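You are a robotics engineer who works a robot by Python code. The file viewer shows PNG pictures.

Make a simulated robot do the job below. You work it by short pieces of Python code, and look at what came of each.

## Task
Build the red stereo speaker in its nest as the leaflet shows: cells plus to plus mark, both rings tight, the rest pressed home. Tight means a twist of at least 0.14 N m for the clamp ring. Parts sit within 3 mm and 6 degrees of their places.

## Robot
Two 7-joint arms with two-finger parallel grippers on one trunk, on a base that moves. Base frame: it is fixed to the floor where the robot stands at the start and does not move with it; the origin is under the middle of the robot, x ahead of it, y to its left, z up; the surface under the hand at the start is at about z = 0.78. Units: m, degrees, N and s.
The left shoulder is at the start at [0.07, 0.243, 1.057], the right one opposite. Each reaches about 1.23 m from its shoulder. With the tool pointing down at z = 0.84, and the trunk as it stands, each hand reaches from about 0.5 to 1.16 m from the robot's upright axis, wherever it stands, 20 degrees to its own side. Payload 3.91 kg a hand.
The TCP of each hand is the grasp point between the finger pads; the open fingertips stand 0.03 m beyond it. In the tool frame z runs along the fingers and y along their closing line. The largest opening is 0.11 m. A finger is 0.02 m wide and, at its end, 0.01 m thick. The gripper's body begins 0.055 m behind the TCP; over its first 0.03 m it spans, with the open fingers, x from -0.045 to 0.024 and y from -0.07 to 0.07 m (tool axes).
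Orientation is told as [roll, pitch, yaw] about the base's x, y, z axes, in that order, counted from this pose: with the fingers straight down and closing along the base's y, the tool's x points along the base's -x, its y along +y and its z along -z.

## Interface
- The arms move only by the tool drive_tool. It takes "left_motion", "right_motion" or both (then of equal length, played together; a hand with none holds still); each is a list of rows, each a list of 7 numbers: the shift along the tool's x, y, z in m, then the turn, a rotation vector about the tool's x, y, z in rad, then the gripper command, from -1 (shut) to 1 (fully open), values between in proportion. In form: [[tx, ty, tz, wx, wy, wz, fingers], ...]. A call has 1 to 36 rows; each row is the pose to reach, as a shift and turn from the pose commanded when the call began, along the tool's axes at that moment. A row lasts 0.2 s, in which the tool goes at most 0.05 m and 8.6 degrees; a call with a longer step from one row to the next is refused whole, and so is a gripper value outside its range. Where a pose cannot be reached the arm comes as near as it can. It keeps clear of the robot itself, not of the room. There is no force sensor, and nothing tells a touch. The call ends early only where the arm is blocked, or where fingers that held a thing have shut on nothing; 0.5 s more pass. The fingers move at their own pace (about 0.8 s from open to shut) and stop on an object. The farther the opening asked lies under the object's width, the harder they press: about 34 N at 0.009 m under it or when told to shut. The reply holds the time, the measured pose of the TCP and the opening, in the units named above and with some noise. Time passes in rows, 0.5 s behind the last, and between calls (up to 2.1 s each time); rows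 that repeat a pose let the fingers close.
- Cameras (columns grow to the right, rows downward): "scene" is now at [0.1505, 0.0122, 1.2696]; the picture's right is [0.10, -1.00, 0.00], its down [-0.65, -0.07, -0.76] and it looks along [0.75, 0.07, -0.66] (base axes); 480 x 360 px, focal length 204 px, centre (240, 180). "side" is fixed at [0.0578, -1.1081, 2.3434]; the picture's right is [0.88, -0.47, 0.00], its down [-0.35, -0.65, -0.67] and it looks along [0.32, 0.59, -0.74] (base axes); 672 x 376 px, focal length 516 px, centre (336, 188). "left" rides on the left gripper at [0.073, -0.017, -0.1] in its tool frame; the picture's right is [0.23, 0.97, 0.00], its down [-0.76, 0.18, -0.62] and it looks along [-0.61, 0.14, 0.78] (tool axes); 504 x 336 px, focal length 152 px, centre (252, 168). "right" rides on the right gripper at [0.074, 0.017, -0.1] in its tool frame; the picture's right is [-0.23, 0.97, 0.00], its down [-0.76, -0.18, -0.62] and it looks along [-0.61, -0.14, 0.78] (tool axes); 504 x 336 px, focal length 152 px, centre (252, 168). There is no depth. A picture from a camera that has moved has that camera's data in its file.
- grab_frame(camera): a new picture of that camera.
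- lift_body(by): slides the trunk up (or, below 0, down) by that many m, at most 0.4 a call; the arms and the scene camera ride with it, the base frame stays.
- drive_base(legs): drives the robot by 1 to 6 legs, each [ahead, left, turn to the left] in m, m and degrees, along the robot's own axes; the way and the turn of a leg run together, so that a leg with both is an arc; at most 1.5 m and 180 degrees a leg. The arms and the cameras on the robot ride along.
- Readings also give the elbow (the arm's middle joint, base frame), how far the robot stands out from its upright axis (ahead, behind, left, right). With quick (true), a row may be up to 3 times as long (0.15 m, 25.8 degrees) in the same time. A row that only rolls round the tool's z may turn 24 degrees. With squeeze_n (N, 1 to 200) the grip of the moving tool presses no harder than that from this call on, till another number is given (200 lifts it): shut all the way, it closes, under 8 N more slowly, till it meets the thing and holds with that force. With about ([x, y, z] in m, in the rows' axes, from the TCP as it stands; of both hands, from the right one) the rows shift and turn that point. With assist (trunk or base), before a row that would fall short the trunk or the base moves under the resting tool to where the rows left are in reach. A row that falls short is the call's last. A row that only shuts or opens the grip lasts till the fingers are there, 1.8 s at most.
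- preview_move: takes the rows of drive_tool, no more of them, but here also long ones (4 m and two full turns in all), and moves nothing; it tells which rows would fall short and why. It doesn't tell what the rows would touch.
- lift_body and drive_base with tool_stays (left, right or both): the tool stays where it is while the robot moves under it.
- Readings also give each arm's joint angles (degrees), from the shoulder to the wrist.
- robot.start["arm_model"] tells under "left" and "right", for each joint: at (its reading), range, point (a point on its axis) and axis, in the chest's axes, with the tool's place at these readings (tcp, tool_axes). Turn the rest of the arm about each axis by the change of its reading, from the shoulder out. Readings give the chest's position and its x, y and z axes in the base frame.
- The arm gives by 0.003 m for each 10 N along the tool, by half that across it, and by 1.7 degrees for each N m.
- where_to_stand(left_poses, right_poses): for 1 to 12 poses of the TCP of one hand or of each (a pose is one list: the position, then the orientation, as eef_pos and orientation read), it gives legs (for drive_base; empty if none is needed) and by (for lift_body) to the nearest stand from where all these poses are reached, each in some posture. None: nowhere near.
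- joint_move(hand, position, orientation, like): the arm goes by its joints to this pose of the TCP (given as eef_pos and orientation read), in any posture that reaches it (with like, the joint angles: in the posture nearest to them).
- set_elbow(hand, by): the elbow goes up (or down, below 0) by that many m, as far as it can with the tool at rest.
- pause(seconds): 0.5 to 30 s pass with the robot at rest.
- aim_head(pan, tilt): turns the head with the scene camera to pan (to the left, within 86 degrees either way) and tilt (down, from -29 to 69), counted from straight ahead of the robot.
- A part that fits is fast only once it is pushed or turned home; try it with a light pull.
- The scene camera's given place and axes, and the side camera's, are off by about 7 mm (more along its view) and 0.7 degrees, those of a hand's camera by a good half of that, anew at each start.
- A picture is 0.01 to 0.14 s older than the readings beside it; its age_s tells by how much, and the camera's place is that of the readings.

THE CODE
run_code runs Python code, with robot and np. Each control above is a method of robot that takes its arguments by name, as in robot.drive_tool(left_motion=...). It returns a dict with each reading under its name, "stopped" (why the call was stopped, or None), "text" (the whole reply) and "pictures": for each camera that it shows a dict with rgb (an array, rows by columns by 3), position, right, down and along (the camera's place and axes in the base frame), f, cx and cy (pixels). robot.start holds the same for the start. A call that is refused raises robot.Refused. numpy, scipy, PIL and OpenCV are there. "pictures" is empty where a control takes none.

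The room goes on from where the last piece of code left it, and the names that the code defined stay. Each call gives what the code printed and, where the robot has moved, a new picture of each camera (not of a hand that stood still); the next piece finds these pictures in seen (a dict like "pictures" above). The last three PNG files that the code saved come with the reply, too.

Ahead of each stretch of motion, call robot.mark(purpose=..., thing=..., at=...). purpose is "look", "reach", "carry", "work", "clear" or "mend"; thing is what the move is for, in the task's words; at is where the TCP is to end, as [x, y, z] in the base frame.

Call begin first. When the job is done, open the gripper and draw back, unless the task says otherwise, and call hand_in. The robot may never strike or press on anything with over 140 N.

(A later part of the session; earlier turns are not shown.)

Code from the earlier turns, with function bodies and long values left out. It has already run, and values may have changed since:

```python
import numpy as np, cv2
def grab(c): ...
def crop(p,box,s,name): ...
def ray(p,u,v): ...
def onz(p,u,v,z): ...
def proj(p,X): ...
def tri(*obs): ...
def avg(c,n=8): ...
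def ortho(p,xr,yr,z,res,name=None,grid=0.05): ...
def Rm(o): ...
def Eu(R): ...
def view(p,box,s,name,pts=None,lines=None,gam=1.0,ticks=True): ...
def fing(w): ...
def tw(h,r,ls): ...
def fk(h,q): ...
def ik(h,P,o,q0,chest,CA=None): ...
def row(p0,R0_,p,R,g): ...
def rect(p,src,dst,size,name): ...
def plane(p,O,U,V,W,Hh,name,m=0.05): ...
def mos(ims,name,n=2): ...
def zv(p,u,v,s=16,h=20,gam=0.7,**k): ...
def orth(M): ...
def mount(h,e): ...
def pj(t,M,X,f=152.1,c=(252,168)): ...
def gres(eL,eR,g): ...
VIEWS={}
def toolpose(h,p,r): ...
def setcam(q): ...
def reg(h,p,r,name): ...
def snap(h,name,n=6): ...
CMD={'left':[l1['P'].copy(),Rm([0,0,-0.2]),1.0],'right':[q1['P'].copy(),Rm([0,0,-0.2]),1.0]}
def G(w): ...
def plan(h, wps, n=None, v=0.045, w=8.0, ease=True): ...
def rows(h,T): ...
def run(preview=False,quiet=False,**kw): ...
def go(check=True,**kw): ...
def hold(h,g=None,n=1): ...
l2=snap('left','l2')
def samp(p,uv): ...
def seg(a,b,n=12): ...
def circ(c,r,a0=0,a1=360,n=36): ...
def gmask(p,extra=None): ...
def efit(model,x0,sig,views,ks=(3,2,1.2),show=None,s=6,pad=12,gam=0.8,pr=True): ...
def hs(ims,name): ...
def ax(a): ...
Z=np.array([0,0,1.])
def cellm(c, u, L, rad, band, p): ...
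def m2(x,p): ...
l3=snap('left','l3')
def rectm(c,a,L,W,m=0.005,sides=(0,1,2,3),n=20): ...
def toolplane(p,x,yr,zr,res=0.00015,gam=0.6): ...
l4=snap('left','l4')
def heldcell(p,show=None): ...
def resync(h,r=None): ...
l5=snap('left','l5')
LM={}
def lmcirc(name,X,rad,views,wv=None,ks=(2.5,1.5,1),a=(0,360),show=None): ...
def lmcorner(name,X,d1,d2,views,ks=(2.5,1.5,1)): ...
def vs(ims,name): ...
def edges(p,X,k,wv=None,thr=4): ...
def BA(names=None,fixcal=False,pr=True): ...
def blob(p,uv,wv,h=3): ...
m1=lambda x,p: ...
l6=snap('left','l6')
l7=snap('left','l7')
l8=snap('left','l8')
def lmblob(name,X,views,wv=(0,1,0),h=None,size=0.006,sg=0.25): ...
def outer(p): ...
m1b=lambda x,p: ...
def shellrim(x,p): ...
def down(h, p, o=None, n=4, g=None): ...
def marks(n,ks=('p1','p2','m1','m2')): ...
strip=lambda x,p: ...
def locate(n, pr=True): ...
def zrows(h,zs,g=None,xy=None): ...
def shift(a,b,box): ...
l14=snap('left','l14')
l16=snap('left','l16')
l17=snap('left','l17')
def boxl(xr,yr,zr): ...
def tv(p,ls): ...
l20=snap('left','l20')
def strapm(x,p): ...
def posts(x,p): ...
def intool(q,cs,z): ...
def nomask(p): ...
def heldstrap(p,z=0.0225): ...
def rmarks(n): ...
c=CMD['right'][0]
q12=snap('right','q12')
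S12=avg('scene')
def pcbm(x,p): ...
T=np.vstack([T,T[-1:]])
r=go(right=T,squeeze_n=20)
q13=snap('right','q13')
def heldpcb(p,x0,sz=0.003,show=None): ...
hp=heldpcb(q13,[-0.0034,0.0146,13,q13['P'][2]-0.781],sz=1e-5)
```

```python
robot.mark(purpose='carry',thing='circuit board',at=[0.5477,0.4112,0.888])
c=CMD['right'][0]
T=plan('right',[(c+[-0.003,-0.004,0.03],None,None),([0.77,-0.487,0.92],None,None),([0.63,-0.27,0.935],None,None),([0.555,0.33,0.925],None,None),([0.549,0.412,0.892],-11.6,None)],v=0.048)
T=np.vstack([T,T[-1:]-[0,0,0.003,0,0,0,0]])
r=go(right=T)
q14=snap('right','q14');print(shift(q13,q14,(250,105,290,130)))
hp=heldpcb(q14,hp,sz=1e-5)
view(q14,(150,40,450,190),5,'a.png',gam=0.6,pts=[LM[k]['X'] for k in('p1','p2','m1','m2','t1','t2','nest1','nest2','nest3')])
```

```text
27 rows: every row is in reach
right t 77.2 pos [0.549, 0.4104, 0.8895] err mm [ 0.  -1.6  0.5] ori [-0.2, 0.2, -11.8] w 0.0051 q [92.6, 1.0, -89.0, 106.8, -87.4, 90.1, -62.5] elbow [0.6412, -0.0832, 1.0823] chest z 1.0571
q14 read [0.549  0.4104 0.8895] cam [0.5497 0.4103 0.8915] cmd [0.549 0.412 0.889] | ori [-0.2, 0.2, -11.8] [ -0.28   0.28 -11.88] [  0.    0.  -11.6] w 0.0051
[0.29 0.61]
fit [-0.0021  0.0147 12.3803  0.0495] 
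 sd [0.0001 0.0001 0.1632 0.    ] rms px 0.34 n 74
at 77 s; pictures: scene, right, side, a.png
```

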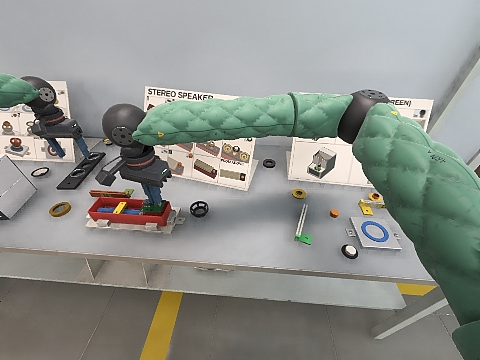

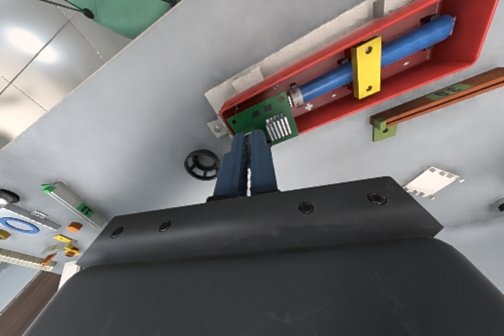

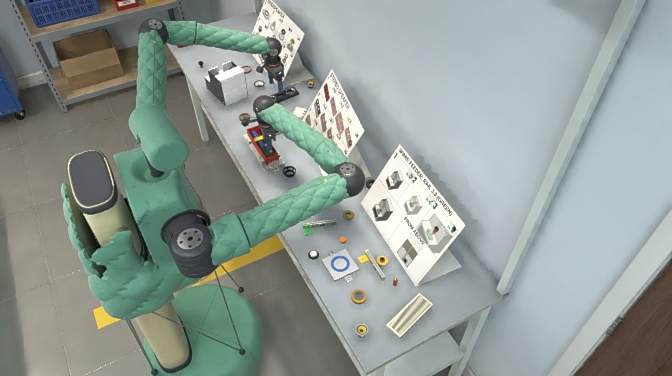

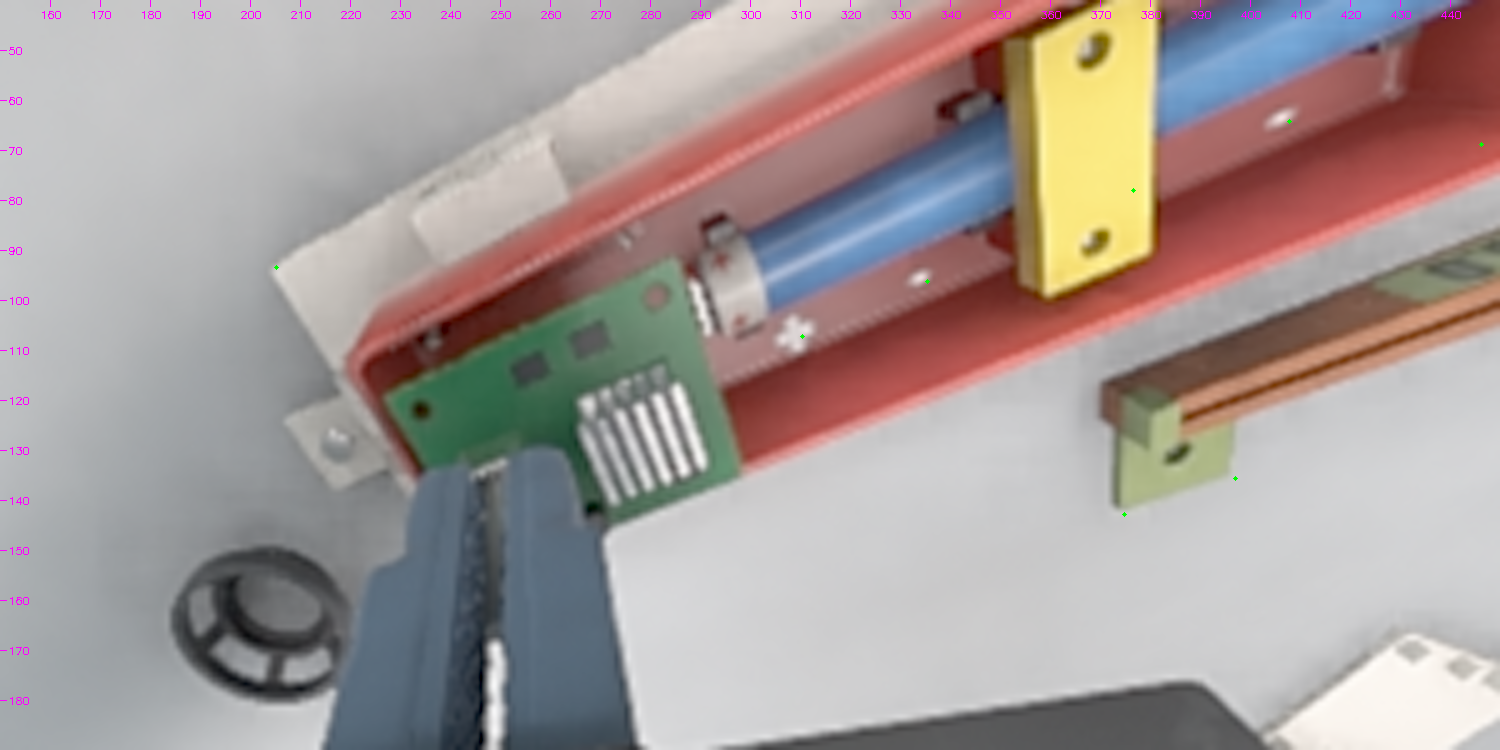

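```python
def shellloc(n,ks=('p2','m2','m1'),show=None):
    for k in ks: lmblob(k,LM[k]['X'],[n],size=0.0055 if k[0]=='p' else 0.0035,sg=0.15)
    return locate(n)
shellloc('q14')
h1=blob(q14,(234.3,122),(0,-1,0),3.5);h2=blob(q14,(281.2,99.2),(1,-0.3,0),4);print(h1,h2)
def holes(p,h1,h2,zt=0.0503):
    o=[]
    for h in(h1,h2):
        c,d=ray(p,*h);c=p['R'].T@(c-p['P']);d=p['R'].T@d;o.append(c+d*(zt-c[2])/d[2])
    return np.array(o)
HT=holes(q14,h1,h2);print(HT,np.linalg.norm(HT[0]-HT[1]));print('holes',HT@q14['R'].T+q14['P'])
print(tri((q14,236.3,108),(l16,299.3,33.3)),tri((q14,275.8,87.5),(l16,278,99.5),(l17,281.8,107.7)))
u,v=ax(91);PEG=[np.r_[np.array([0.549,0.4257,0])[:2]+(v*0.018+s*u*0.024)[:2],0.797] for s in(-1,1)];print(PEG)
ls=[circ(c+[0,0,dz],0.0018) for c in PEG for dz in(0,0.004)]
hs([zv(q14,236,110,14,12,0.5,lines=ls),zv(q14,276,90,14,12,0.5,lines=ls),zv(l16,299,33,14,12,0.5,lines=ls),zv(l16,278,99,14,12,0.5,lines=ls)],'a.png')
```

```text
p2 q14 [309.1 106.8] [-1.4 -0.4] | 
m2 q14 [334.   95.6] [-1.4 -0.5] | 
m1 q14 [406.2  63.6] [-1.6 -0.7] | 
q14 P [0.5503 0.4115 0.8908] -cmd [ 1.3 -0.5  1.8] ori [ -0.2    0.22 -11.88] res 0.5
[234.2327 122.0807] [281.2412  99.4354]
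[[ 0.0138 -0.013   0.0503]
 [ 0.0245  0.0338  0.0503]] 0.04806153340223328
holes [[0.5338 0.4015 0.8406]
 [0.533  0.4495 0.8405]]
(array([0.5317, 0.4014, 0.8027]), [array([ 0.3, -0.1]), array([ 0.3, -0.6])]) (array([0.5306, 0.4496, 0.801 ]), [array([-0.3,  0. ]), array([ 0.3, -0. ]), array([-0.6,  0.4])])
[array([0.5314, 0.4014, 0.797 ]), array([0.5306, 0.4494, 0.797 ])]
at 77 s; pictures: a.png
```

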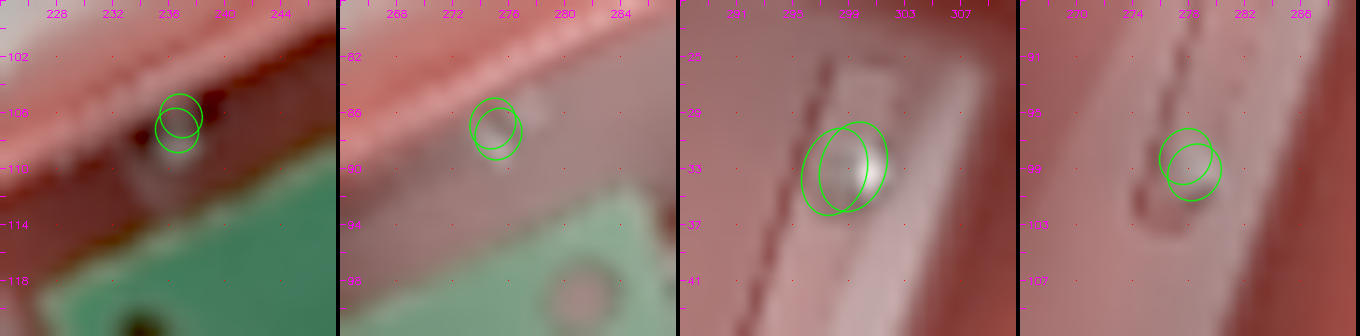

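```python
robot.mark(purpose='carry',thing='circuit board',at=[0.548,0.4115,0.849])
c=CMD['right'][0]+[-0.0021,0,0]
r=go(right=zrows('right',(0.887,0.880,0.870,0.862,0.859,0.858),xy=c[:2]))
q15=snap('right','q15');shellloc('q15');print(shift(q14,q15,(250,105,290,130)))
print('holes',HT@q15['R'].T+q15['P'])
view(q15,(200,60,350,170),8,'a.png',gam=0.6,lines=ls)
```

```text
6 rows: every row is in reach
right t 78.7 pos [0.545, 0.4118, 0.86] err mm [-1.9 -0.2  2. ] ori [-0.2, 0.2, -11.8] w 0.0051 q [90.9, 0.9, -91.1, 107.3, -89.7, 88.6, -62.0] elbow [0.6376, -0.0839, 1.0677] chest z 1.0571
q15 read [0.545  0.4118 0.86  ] cam [0.5459 0.4095 0.8598] cmd [0.5469 0.412  0.858 ] | ori [-0.2, 0.2, -11.8] [ -0.25   0.35 -11.81] [  0.    0.  -11.6] w 0.0051
p2 q15 [319.1 119.6] [-0.1 -0.2] | 
m2 q15 [348.1 107.6] [ 0.1 -0.2] | 
m1 q15 [434.8  72. ] [ 0.8 -0.5] | 
q15 P [0.5459 0.4109 0.8593] -cmd [-1.  -1.1  1.3] ori [ -0.27   0.26 -11.83] res 0.6
[0.16 0.34]
holes [[0.5294 0.4008 0.8091]
 [0.5286 0.4489 0.8089]]
at 79 s; pictures: scene, right, side, a.png
```

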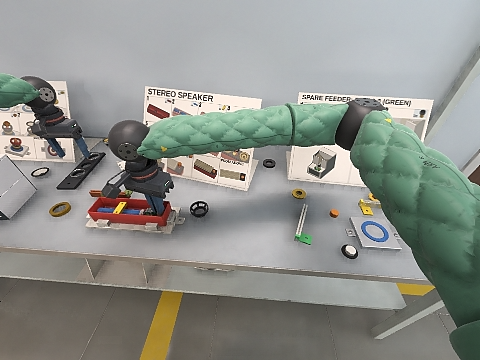

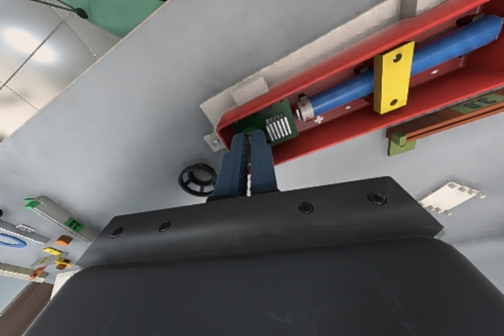

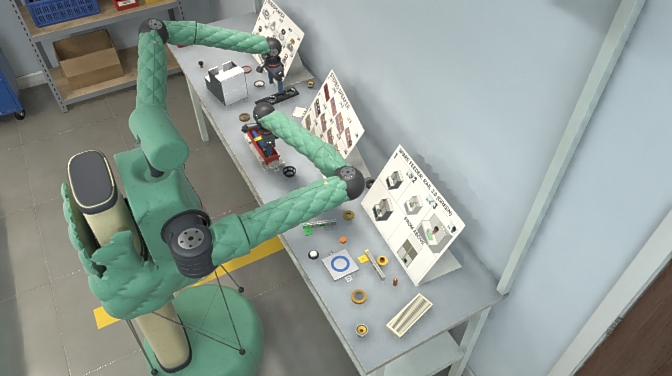

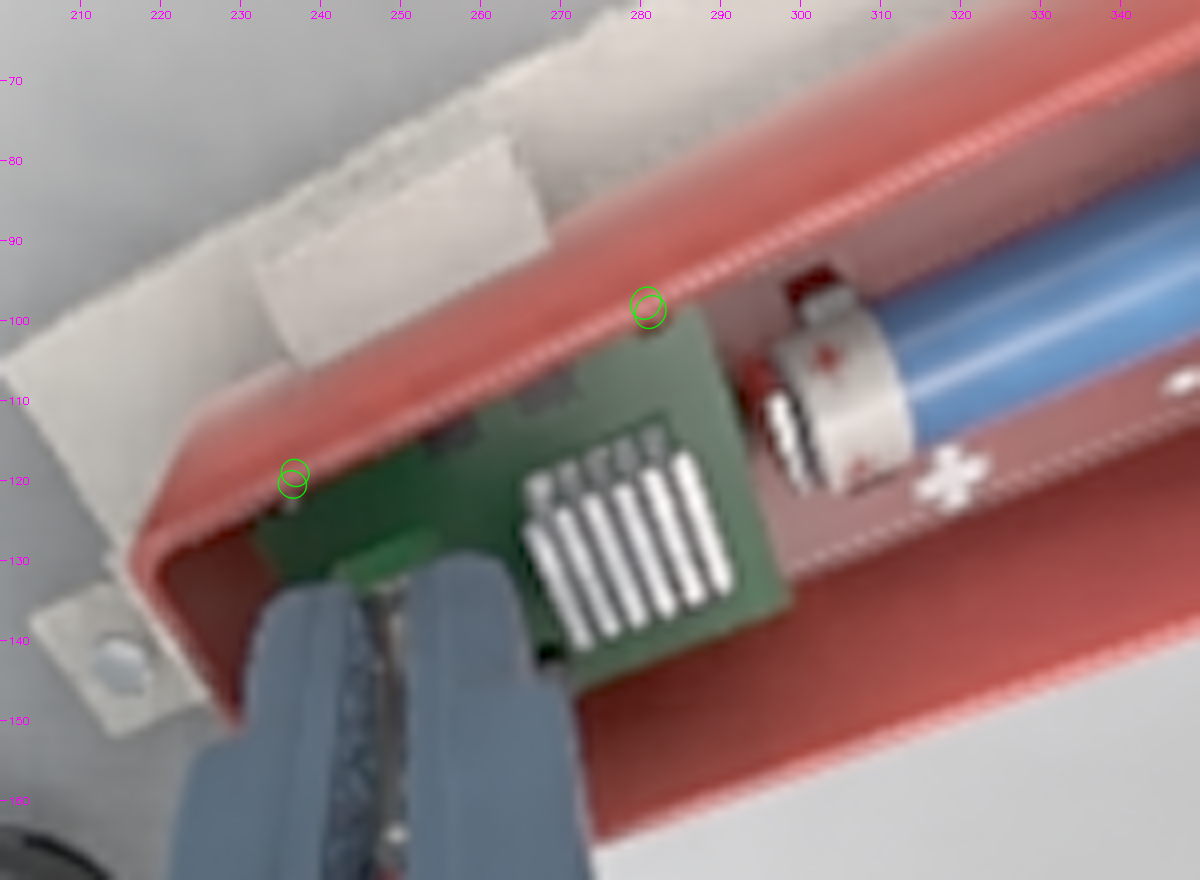

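```python
robot.mark(purpose='carry',thing='circuit board',at=[0.548,0.4115,0.849])
c=CMD['right'][0]+[0.0013,0.0005,0]
r=go(right=zrows('right',(0.8565,0.856),xy=c[:2]),check=False)
q16=snap('right','q16');shellloc('q16');print(shift(q14,q16,(264,112,292,142)),shift(q15,q16,(264,112,292,142)))
print('holes',HT@q16['R'].T+q16['P'])
```

```text
right t 79.4 pos [0.5456, 0.4109, 0.8567] err mm [-2.6 -1.6  0.7] ori [-0.2, 0.2, -11.8] w 0.0051 q [90.8, 0.8, -91.2, 107.1, -89.8, 88.5, -62.1] elbow [0.6408, -0.0819, 1.0661] chest z 1.0571
q16 read [0.5456 0.4109 0.8567] cam [0.5459 0.4119 0.8577] cmd [0.5482 0.4125 0.856 ] | ori [-0.2, 0.2, -11.8] [ -0.25   0.36 -11.92] [  0.    0.  -11.6] w 0.0051
p2 q16 [318.8 119.9] [-0.5 -0.8] | 
m2 q16 [348.1 107.9] [-0.4 -0.6] | 
m1 q16 [436.1  71.7] [ 0.1 -1.1] | 
q16 P [0.5467 0.4118 0.8571] -cmd [-1.5 -0.7  1.1] ori [ -0.25   0.26 -11.89] res 0.8
[-0.02 -0.02] [0.01 0.02]
holes [[0.5302 0.4017 0.8069]
 [0.5294 0.4498 0.8067]]
at 79 s; pictures: scene, side
```

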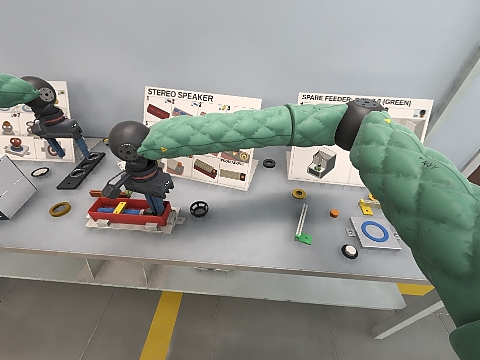

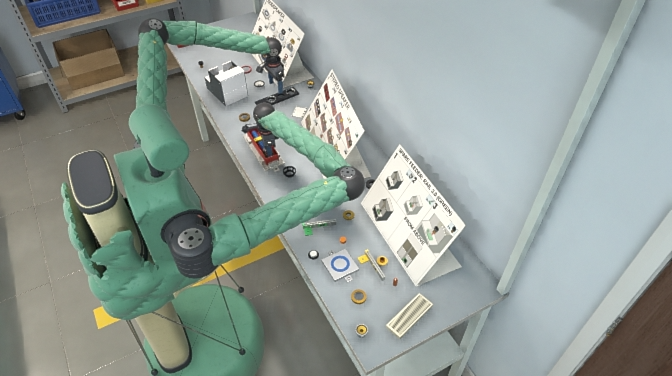

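```python
robot.mark(purpose='carry',thing='circuit board',at=[0.548,0.4115,0.849])
c=CMD['right'][0]+[0.0009,-0.0002,0]
r=go(right=zrows('right',(0.855,0.853,0.851,0.849,0.847,0.8455),xy=c[:2]),check=False)
q17=snap('right','q17');shellloc('q17');print(shift(q16,q17,(264,112,292,142)))
print('holes',HT@q17['R'].T+q17['P'])
hs([view(p,(205,80,335,175),5,None,gam=0.5) for p in(q16,q17)],'a.png')
```

```text
right t 80.8 pos [0.548, 0.4097, 0.8485] err mm [-1.1 -2.6  3. ] ori [-0.1, 0.1, -11.8] w 0.0051 q [90.3, 0.9, -91.8, 107.1, -90.6, 88.0, -62.3] elbow [0.6427, -0.0864, 1.0597] chest z 1.0585
q17 read [0.548  0.4097 0.8485] cam [0.548  0.4098 0.8491] cmd [0.5491 0.4123 0.8455] | ori [-0.1, 0.1, -11.8] [ -0.05   0.25 -11.7 ] [  0.    0.  -11.6] w 0.0051
p2 q17 [321.8 121.7] [-1.4  0.5] | 
m2 q17 [353. 109.] [-1.3  0.6] | 
m1 q17 [446.7  71. ] [-1.3  0.6] | 
q17 P [0.5482 0.4111 0.8484] -cmd [-0.9 -1.2  2.9] ori [ -0.1    0.17 -11.76] res 1.0
[0.09 0.09]
holes [[0.5318 0.4012 0.7982]
 [0.5309 0.4492 0.7981]]
at 81 s; pictures: scene, right, side, a.png
```

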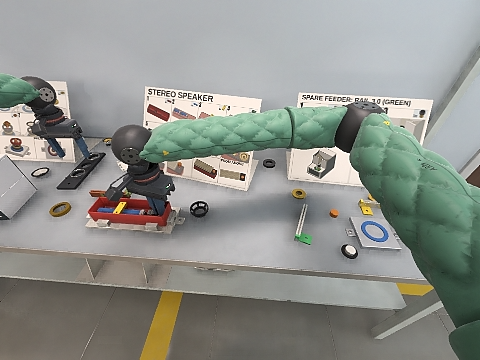

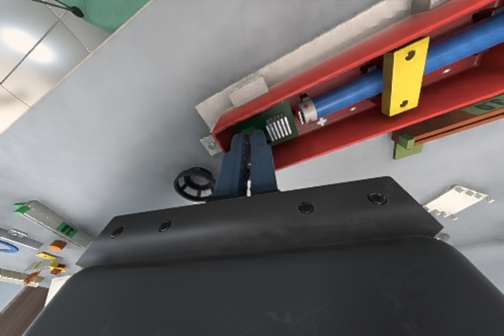

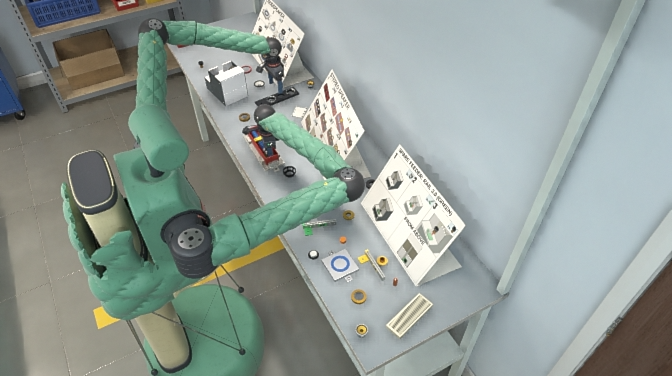

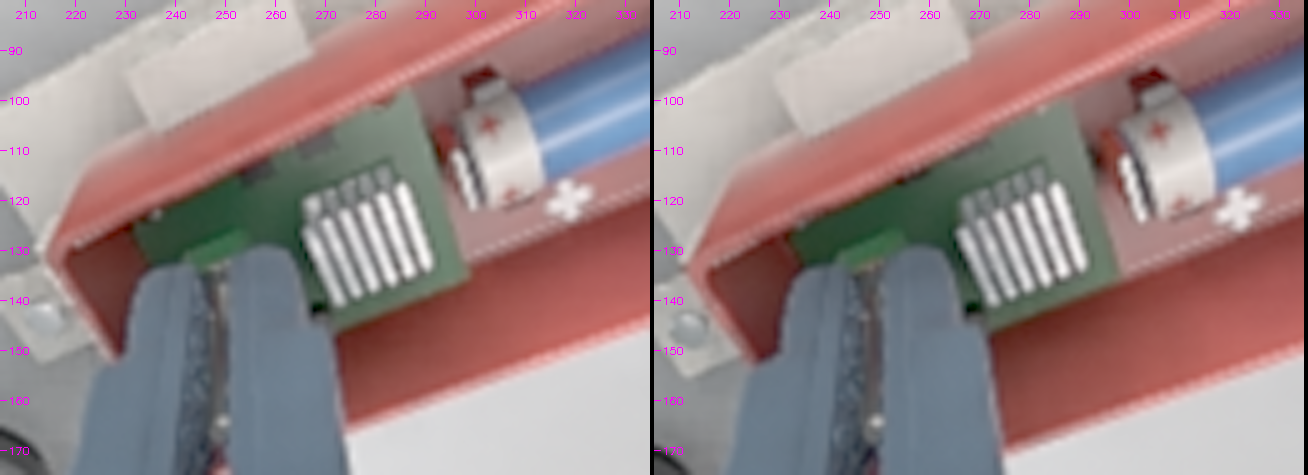

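```python
robot.mark(purpose='work',thing='circuit board',at=[0.548,0.411,0.848])
r=go(right=zrows('right',(0.8435,0.8415,0.840)),squeeze_n=30,check=False)
q18=snap('right','q18')
r=go(right=zrows('right',(0.847,0.850,0.851)),check=False)
q19=snap('right','q19')
for nm,b in(('board',(264,112,292,142)),('band',(300,95,328,128)),('strap',(395,45,420,112)),('bolt',(203,138,219,154)),('basket',(172,165,210,200)),('tab',(388,130,425,162))):
    print(nm,shift(q17,q18,b),shift(q18,q19,b))
def bafm(x,p):
    # centre of top face, angle (u: knob end -> far end), L, W, collar offsets, collar height, collar radius
    u,v=ax(x[3]);c=x[:3];d=p['position']-c
    sd=[i for i,k in enumerate((d@v<x[5]/2,-d@v<x[5]/2,d@u<x[4]/2,-d@u<x[4]/2)) if k]
    return rectm(c,x[3],x[4],x[5],sides=sd,n=30)+[(circ(c+u*a+Z*x[8],x[9]),'ridge') for a in x[6:8]]
xf=efit(bafm,[0.745,0.7953,0.7915,5.3,0.214,0.059,-0.031,0.073,0.007,0.0215],[.003,.003,.003,1,.003,.002,.003,.003,.003,.001],[l2,l3,l5,l6,l8,l14,l20],ks=(2.5,1.5,1))
ortho(l20,(0.62,0.87),(0.74,0.85),xf[2],0.0002,'a.png',0.01)
hs([view(l7,(310,125,440,215),6,None,gam=0.5),view(l4,(340,20,470,140),5,None,gam=0.5)],'b.png')
```

```text
right t 81.7 pos [0.5485, 0.4102, 0.8485] err mm [-0.6 -2.1  8.5] ori [-0.1, 0.1, -11.8] w 0.0048 q [90.2, 0.9, -91.8, 106.9, -90.7, 88.0, -62.3] elbow [0.6427, -0.0864, 1.0597] chest z 1.0586
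q18 read [0.5485 0.4102 0.8485] cam [0.5484 0.4103 0.8489] cmd [0.5491 0.4123 0.84  ] | ori [-0.1, 0.1, -11.8] [  0.03   0.18 -11.74] [  0.    0.  -11.6] w 0.0048
right t 82.5 pos [0.5468, 0.4104, 0.851] err mm [-2.3 -1.9  0. ] ori [-0.2, 0.2, -11.8] w 0.0048 q [90.5, 0.9, -91.5, 107.2, -90.3, 88.2, -62.1] elbow [0.6414, -0.0831, 1.0597] chest z 1.0576
q19 read [0.5468 0.4104 0.851 ] cam [0.5465 0.4101 0.8522] cmd [0.5491 0.4123 0.851 ] | ori [-0.2, 0.2, -11.8] [ -0.11   0.24 -11.78] [  0.    0.  -11.6] w 0.0048
board [-0.05 -0.04] [-0.01 -0.01]
band [-0.57 -0.3 ] [-0.42 -0.57]
strap [-0.53 -0.63] [-3.41  0.54]
bolt [-0.71 -0.2 ] [ 1.46 -1.08]
basket [-0.63 -0.06] [ 1.63 -1.57]
tab [-0.53 -0.43] [-1.72 -0.89]
fit [ 0.7449  0.795   0.7921  5.5113  0.2151  0.0602 -0.0321  0.0743  0.0042  0.0215] 
 sd [0.0001 0.0001 0.0001 0.0282 0.0001 0.0001 0.0001 0.0001 0.0001 0.    ] rms px 0.21 n 459
at 83 s; pictures: scene, right, side, a.png, b.png
```

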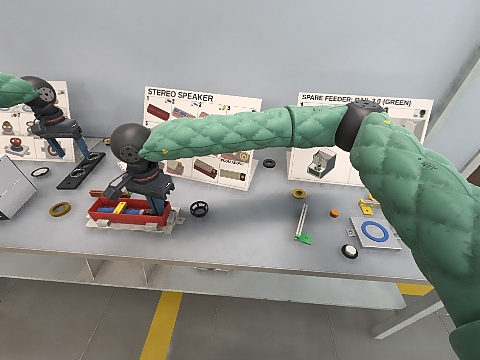

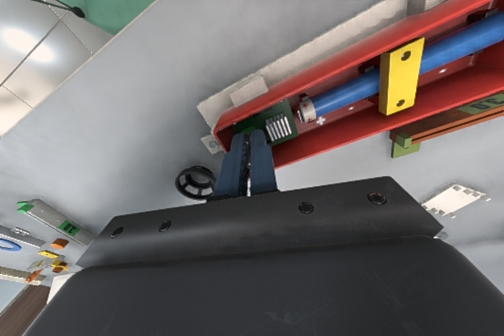

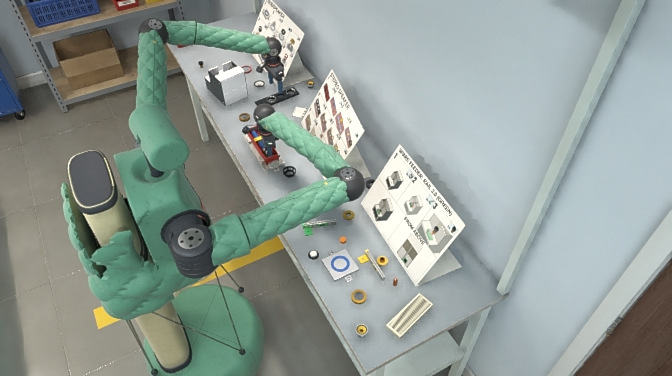

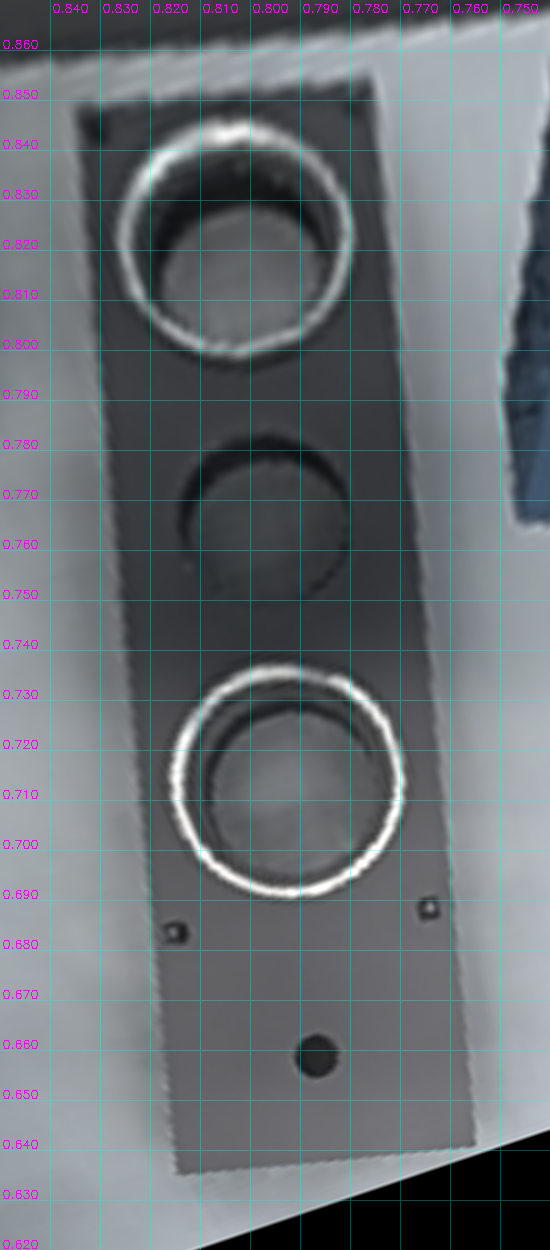

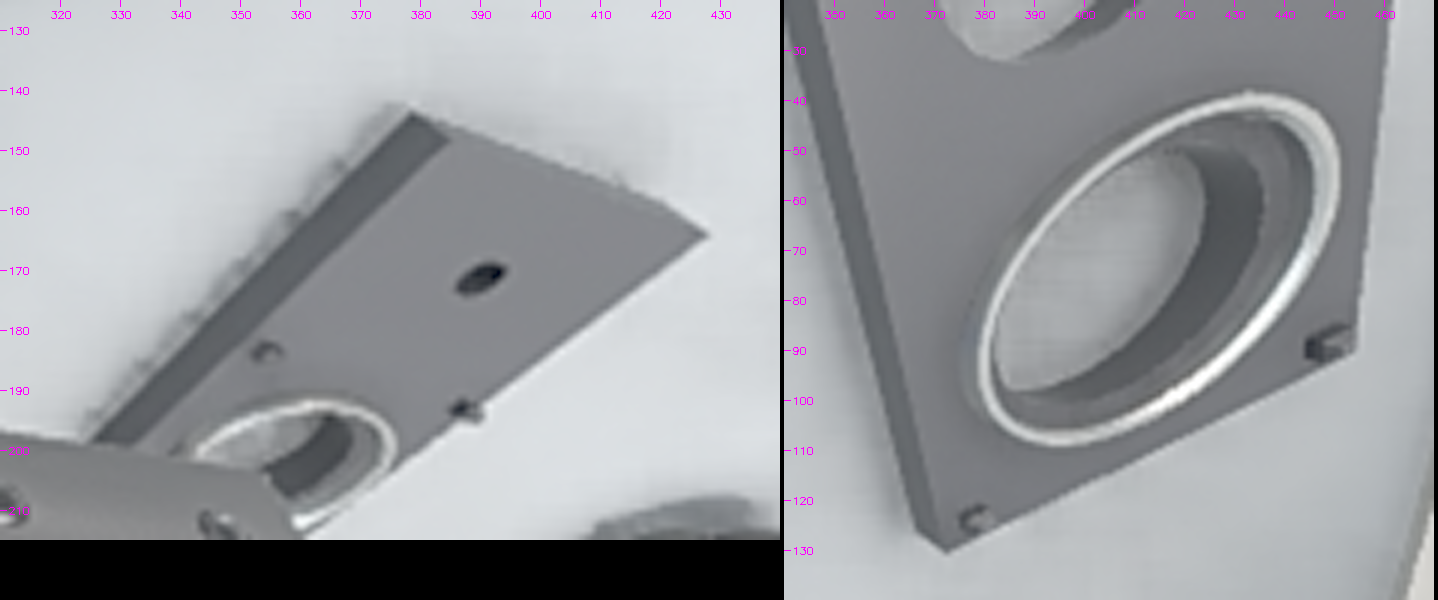

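```python
def relmove(a,b,feats):
    # translation (world axes) of each group relative to the hand, from patch shifts; feats: (box, z)
    A=[];y=[]
    for box,z in feats:
        X=onz(a,(box[0]+box[2])/2,(box[1]+box[3])/2,z);J=np.array([(proj(a,X+e*1e-3)-proj(a,X)) for e in np.eye(3)]).T
        s=shift(a,b,box);A.append(J);y.append(s);print('   ',np.round(X,3),s,'px per mm z',np.round(J[:,2],2))
    A=np.vstack(A);y=np.concatenate(y);d=np.linalg.lstsq(A,y,rcond=None)[0];print('move mm',np.round(d,2),'res',np.round(A@d-y,2));return d
print('static');relmove(q18,q19,[((203,138,219,154),0.788),((172,165,210,200),0.795),((388,130,425,162),0.79),((190,98,208,118),0.786),((440,180,490,218),0.785),((10,198,40,222),0.79)])
print('shell');relmove(q18,q19,[((300,95,328,128),0.805),((213,126,230,140),0.828),((345,102,360,116),0.794),((395,45,420,112),0.82)])
hs([view(p,(195,80,335,175),5,None,gam=0.5) for p in(q18,q19)],'a.png')
d=np.clip(128+2*(q19['rgb']/q19['rgb'].mean()*q18['rgb'].mean()-q18['rgb']),0,255);crop(d,(150,0,504,220),4,'b.png')
```

```text
static
    [0.549 0.359 0.788] [ 1.46 -1.08] px per mm z [-0.19  0.44]
    [0.583 0.306 0.795] [ 1.63 -1.57] px per mm z [-0.24  0.52]
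    [0.641 0.563 0.79 ] [-1.72 -0.89] px per mm z [0.7  0.45]
    [0.509 0.372 0.786] [ 2.2  -0.22] px per mm z [-0.28  0.31]
    [0.793 0.664 0.785] [-1.78 -1.02] px per mm z [0.7 0.5]
    [0.523 0.007 0.79 ] [ 4.26 -1.94] px per mm z [-0.71  0.5 ]
move mm [ 1.21  0.78 -3.53] res [ 0.36  0.11  0.26  0.15 -0.09 -0.1   0.17 -0.1  -0.35 -0.43 -0.61  0.44]
shell
    [0.551 0.471 0.805] [-0.42 -0.57] px per mm z [0.35 0.38]
    [0.527 0.395 0.828] [ 1.88 -1.34] px per mm z [-0.2   0.55]
    [0.569 0.507 0.794] [-1.35 -0.36] px per mm z [0.54 0.34]
    [0.548 0.531 0.82 ] [-3.41  0.54] px per mm z [1.15 0.23]
move mm [ 1.04  0.52 -3.58] res [-0.04  0.06  0.07  0.21  0.05 -0.06 -0.07 -0.18]
at 83 s; pictures: a.png, b.png
```

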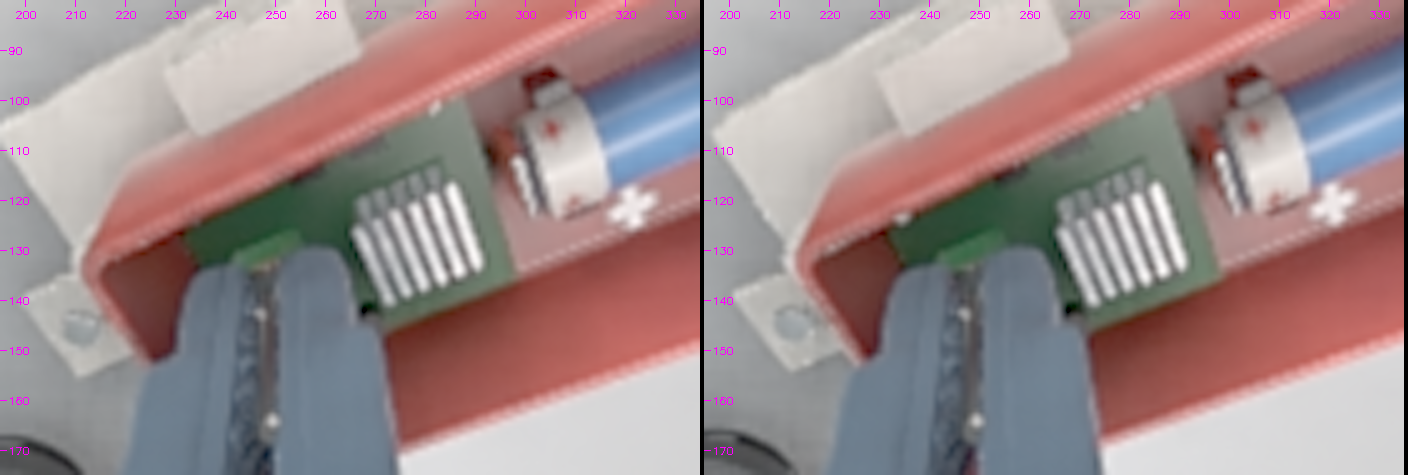

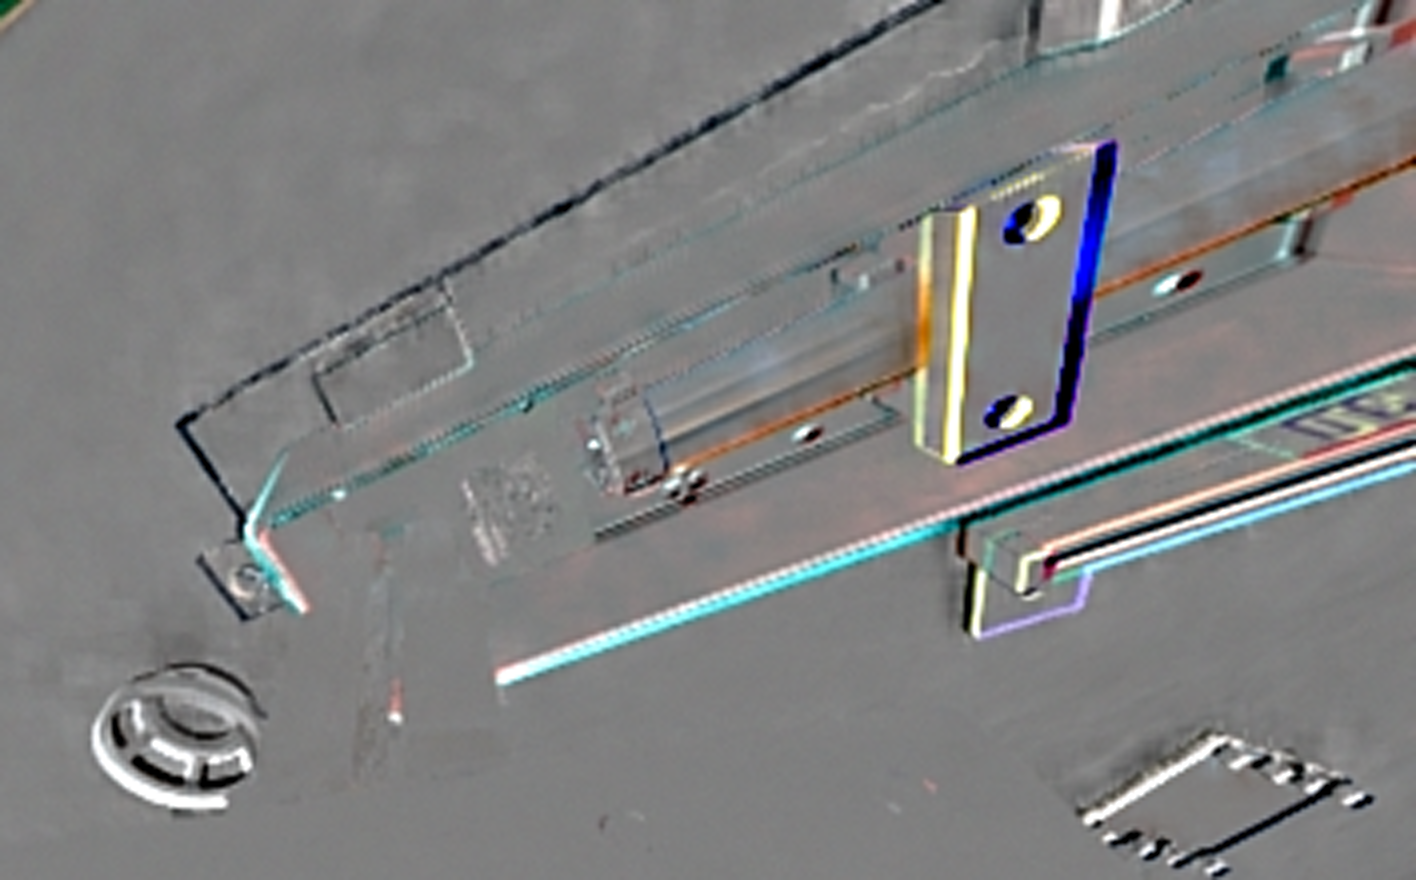

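```python
robot.mark(purpose='work',thing='circuit board',at=[0.548,0.411,0.858])
c=CMD['right'][0]+[0.0003,0,0]
r=go(right=zrows('right',(0.858,0.864,0.861,0.858,0.857),xy=c[:2]),check=False)
q20=snap('right','q20');shellloc('q20');print(shift(q16,q20,(264,112,292,142)))
print('holes',HT@q20['R'].T+q20['P'])
for n in('q18','q19'):
    shellloc(n);print('holes',HT@VIEWS[n]['R'].T+VIEWS[n]['P'])
```

```text
right t 83.8 pos [0.5481, 0.4103, 0.8573] err mm [-1.3 -2.   0.3] ori [0.0, 0.4, -11.9] w 0.0048 q [90.8, 0.9, -91.2, 107.0, -89.9, 88.5, -62.3] elbow [0.6407, -0.0844, 1.0635] chest z 1.0578
q20 read [0.5481 0.4103 0.8573] cam [0.5477 0.4099 0.8575] cmd [0.5494 0.4123 0.857 ] | ori [0.0, 0.4, -11.9] [ -0.13   0.26 -11.78] [  0.    0.  -11.6] w 0.0048
p2 q20 [318.6 118.3] [-1.3  0. ] | 
m2 q20 [347.8 106.2] [-1.6  0.3] | 
m1 q20 [436.3  69.7] [-1.2  0.2] | 
q20 P [0.5484 0.4115 0.8572] -cmd [-1.  -0.8  0.2] ori [ -0.11   0.31 -11.83] res 2.2
[-0.01 -0.02]
holes [[0.5319 0.4015 0.807 ]
 [0.5311 0.4496 0.8069]]
p2 q18 [321.4 121.5] [-1.2  0.6] | 
m2 q18 [352.6 108.6] [-1.1  0.5] | 
m1 q18 [446.1  70.4] [-1.3  0.4] | 
q18 P [0.5485 0.4114 0.8484] -cmd [-0.6 -0.9  8.4] ori [ -0.03   0.14 -11.81] res 0.7
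holes [[0.5322 0.4015 0.7982]
 [0.5313 0.4495 0.7982]]
p2 q19 [320.8 120.7] [-1.3 -0.8] | 
m2 q19 [351.2 108.4] [-1.3 -0.6] | 
m1 q19 [442.7  71. ] [-1.1 -0.9] | 
q19 P [0.5477 0.4112 0.8518] -cmd [-1.4 -1.1  0.8] ori [ -0.16   0.2  -11.81] res 0.9
holes [[0.5313 0.4012 0.8016]
 [0.5305 0.4492 0.8015]]
at 84 s; pictures: scene, right, side
```

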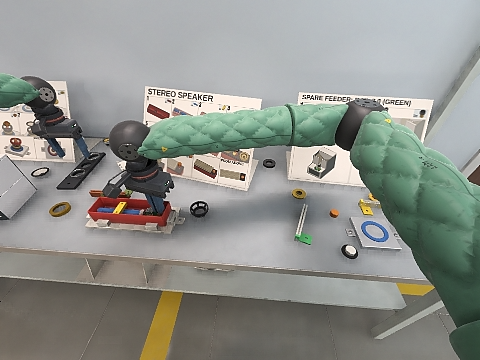

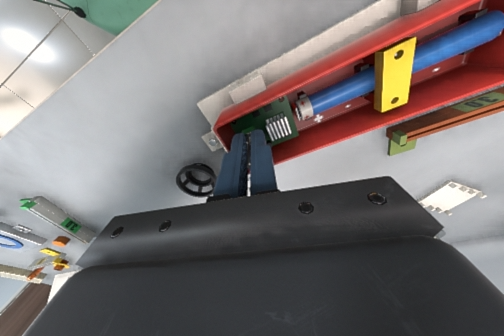

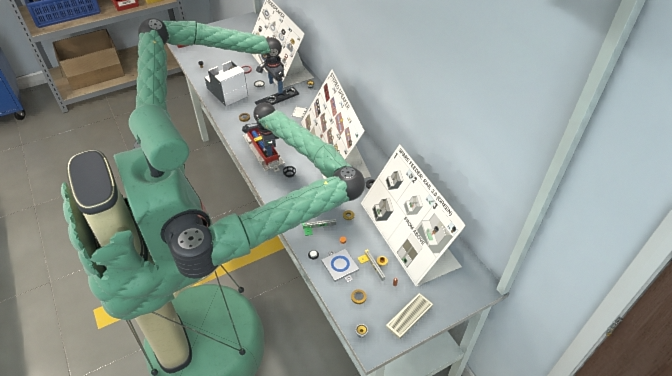

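```python
robot.mark(purpose='work',thing='circuit board',at=[0.548,0.411,0.848])
c=CMD['right'][0]+[-0.0003,0,0]
r=go(right=zrows('right',(0.854,0.851,0.848,0.845,0.841,0.838,0.837),xy=c[:2]),check=False)
q21=snap('right','q21');shellloc('q21');print('holes',HT@q21['R'].T+q21['P'])
T=zrows('right',(0.844,0.8478,0.8495));T[2,3]=-0.5;T[2,1]+=0.0005
r=go(right=T,check=False)
q22=snap('right','q22')
FS=[((203,138,219,154),0.788),((172,165,210,200),0.795),((388,130,425,162),0.79),((190,98,208,118),0.786),((440,180,490,218),0.785),((10,198,40,222),0.79)]
FH=[((300,95,328,128),0.805),((213,126,230,140),0.828),((345,102,360,116),0.794),((395,45,420,112),0.82)]
print('board',shift(q21,q22,(264,112,292,142)));print('static');relmove(q21,q22,FS);print('shell');relmove(q21,q22,FH)
```

```text
right t 85.3 pos [0.5469, 0.412, 0.8476] err mm [-2.2 -0.3 10.6] ori [0.0, 0.2, -11.7] w 0.0048 q [90.1, 0.8, -91.8, 106.8, -90.7, 87.9, -62.5] elbow [0.6392, -0.085, 1.0551] chest z 1.0591
q21 read [0.5469 0.412  0.8476] cam [0.5482 0.4096 0.8505] cmd [0.5491 0.4123 0.837 ] | ori [0.0, 0.2, -11.7] [ -0.     0.2  -11.74] [  0.    0.  -11.6] w 0.0048
p2 q21 [321.4 122.1] [-0.6  0.2] | 
m2 q21 [352.4 109.6] [-0.4  0.3] | 
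m1 q21 [445.3  71.9] [-0.2  0.1] | 
q21 P [0.5477 0.4114 0.8487] -cmd [-1.4 -0.9 11.7] ori [ -0.03   0.19 -11.73] res 0.8
holes [[0.5314 0.4015 0.7984]
 [0.5305 0.4496 0.7984]]
right t 86.2 pos [0.5486, 0.412, 0.8498] err mm [-0.5 -0.8  0.3] ori [-0.9, 0.0, -11.8] w 0.0048 q [90.5, 0.5, -91.8, 106.5, -90.1, 88.7, -62.5] elbow [0.6415, -0.08, 1.0589] chest z 1.0574
q22 read [0.5486 0.412  0.8498] cam [0.5491 0.4116 0.8504] cmd [0.5491 0.4128 0.8495] | ori [-0.9, 0.0, -11.8] [ -0.97   0.17 -11.67] [ -0.5   0.  -11.6] w 0.0048
board [-0.09 -0.17]
static
    [0.549 0.36  0.788] [-0.57 -1.79] px per mm z [-0.19  0.44]
    [0.582 0.307 0.795] [ 0.18 -2.11] px per mm z [-0.24  0.52]
    [0.64  0.564 0.79 ] [ 0.88 -0.13] px per mm z [0.7  0.45]
    [0.508 0.373 0.786] [-0.24 -2.02] px per mm z [-0.28  0.31]
    [0.792 0.665 0.785] [2.22 1.19] px per mm z [0.71 0.51]
    [0.522 0.009 0.79 ] [ 4.27 -4.35] px per mm z [-0.71  0.5 ]
move mm [-0.64  1.48 -1.53] res [ 1.62  0.22  0.77  0.67 -0.33 -1.47  1.49  0.31 -1.93 -2.47 -3.21  3.14]
shell
    [0.55  0.473 0.805] [-0.5 -0.7] px per mm z [0.35 0.37]
    [0.526 0.396 0.828] [-0.86 -1.61] px per mm z [-0.2   0.55]
    [0.568 0.509 0.794] [ 0.25 -0.8 ] px per mm z [0.54 0.34]
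    [0.547 0.532 0.82 ] [ 0.35 -1.14] px per mm z [1.15 0.23]
move mm [-1.01 -0.07  0.15] res [ 0.26 -0.26  0.1   0.68 -0.3  -0.11 -0.07 -0.29]
at 86 s; pictures: scene, right, side
```

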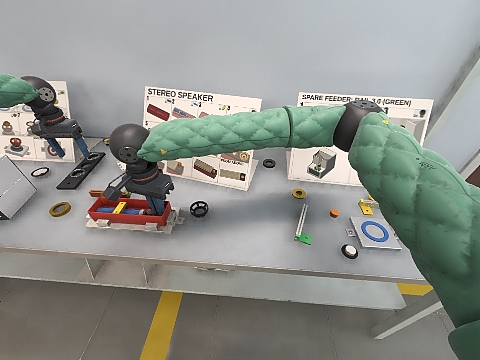

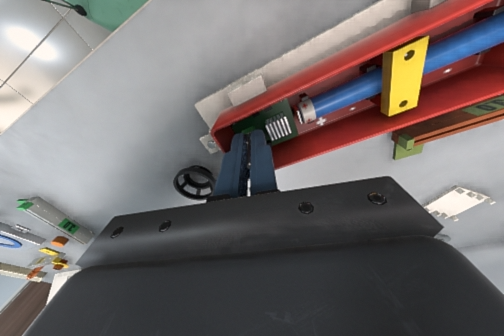

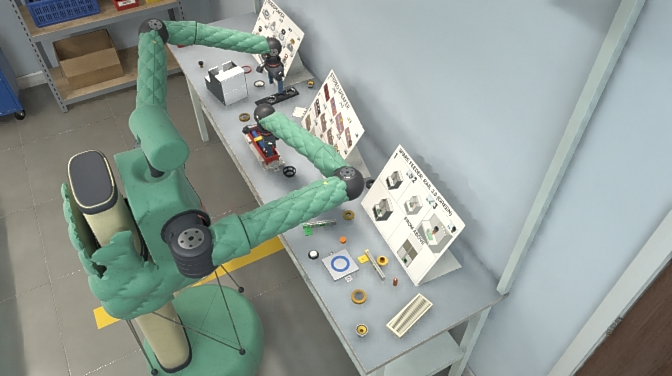

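```python
def jac6(a,box,z):
    X=onz(a,(box[0]+box[2])/2,(box[1]+box[3])/2,z);J=np.array([(proj(a,X+e*1e-3)-proj(a,X)) for e in np.eye(3)]).T
    d=(X-a['P'])*1000;return X,np.hstack([J,J@np.array([np.cross(e,d) for e in np.eye(3)]).T*np.pi/180])
def follow(a,b,static,moving):
    A=np.vstack([jac6(a,*f)[1] for f in static]);y=np.concatenate([shift(a,b,f[0]) for f in static])
    d=np.linalg.lstsq(A,y,rcond=None)[0];print('hand moved (mm, deg)',np.round(-d,2),'res',np.round(np.abs(A@d-y).max(),2))
    for f in moving:
        X,J=jac6(a,*f);print('   ',np.round(X,3),'seen',shift(a,b,f[0]),'if at rest',np.round(J@d,2))
follow(q21,q22,FS,FH);follow(q18,q19,FS,FH);follow(q17,q18,FS,FH)
S22=avg('scene')
hs([view(S12,(130,195,185,236),12,None),view(S22,(130,195,185,236),12,None)],'a.png')
```

```text
hand moved (mm, deg) [ 1.38  1.03  1.29 -0.91  0.08  0.04] res 0.27
    [0.55  0.473 0.805] seen [-0.5 -0.7] if at rest [-0.77 -1.28]
    [0.526 0.396 0.828] seen [-0.86 -1.61] if at rest [-1.29 -1.94]
    [0.568 0.509 0.794] seen [ 0.25 -0.8 ] if at rest [-0.11 -1.03]
    [0.547 0.532 0.82 ] seen [ 0.35 -1.14] if at rest [ 0.03 -1.33]
hand moved (mm, deg) [-1.04 -0.33  3.54 -0.14  0.05 -0.01] res 0.11
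    [0.551 0.472 0.805] seen [-0.42 -0.57] if at rest [-0.48 -0.38]
    [0.527 0.396 0.828] seen [ 1.88 -1.34] if at rest [ 1.82 -1.05]
    [0.569 0.508 0.794] seen [-1.35 -0.36] if at rest [-1.2  -0.28]
    [0.548 0.532 0.82 ] seen [-3.41  0.54] if at rest [-3.3   0.52]
hand moved (mm, deg) [ 0.63  0.51 -0.09  0.05 -0.08 -0.03] res 0.18
    [0.551 0.472 0.805] seen [-0.57 -0.3 ] if at rest [-0.77 -0.48]
    [0.526 0.396 0.828] seen [-0.61 -0.17] if at rest [-1.02 -0.34]
    [0.568 0.508 0.794] seen [-0.46 -0.41] if at rest [-0.68 -0.51]
    [0.548 0.532 0.82 ] seen [-0.53 -0.63] if at rest [-0.77 -0.74]
at 86 s; pictures: a.png
```

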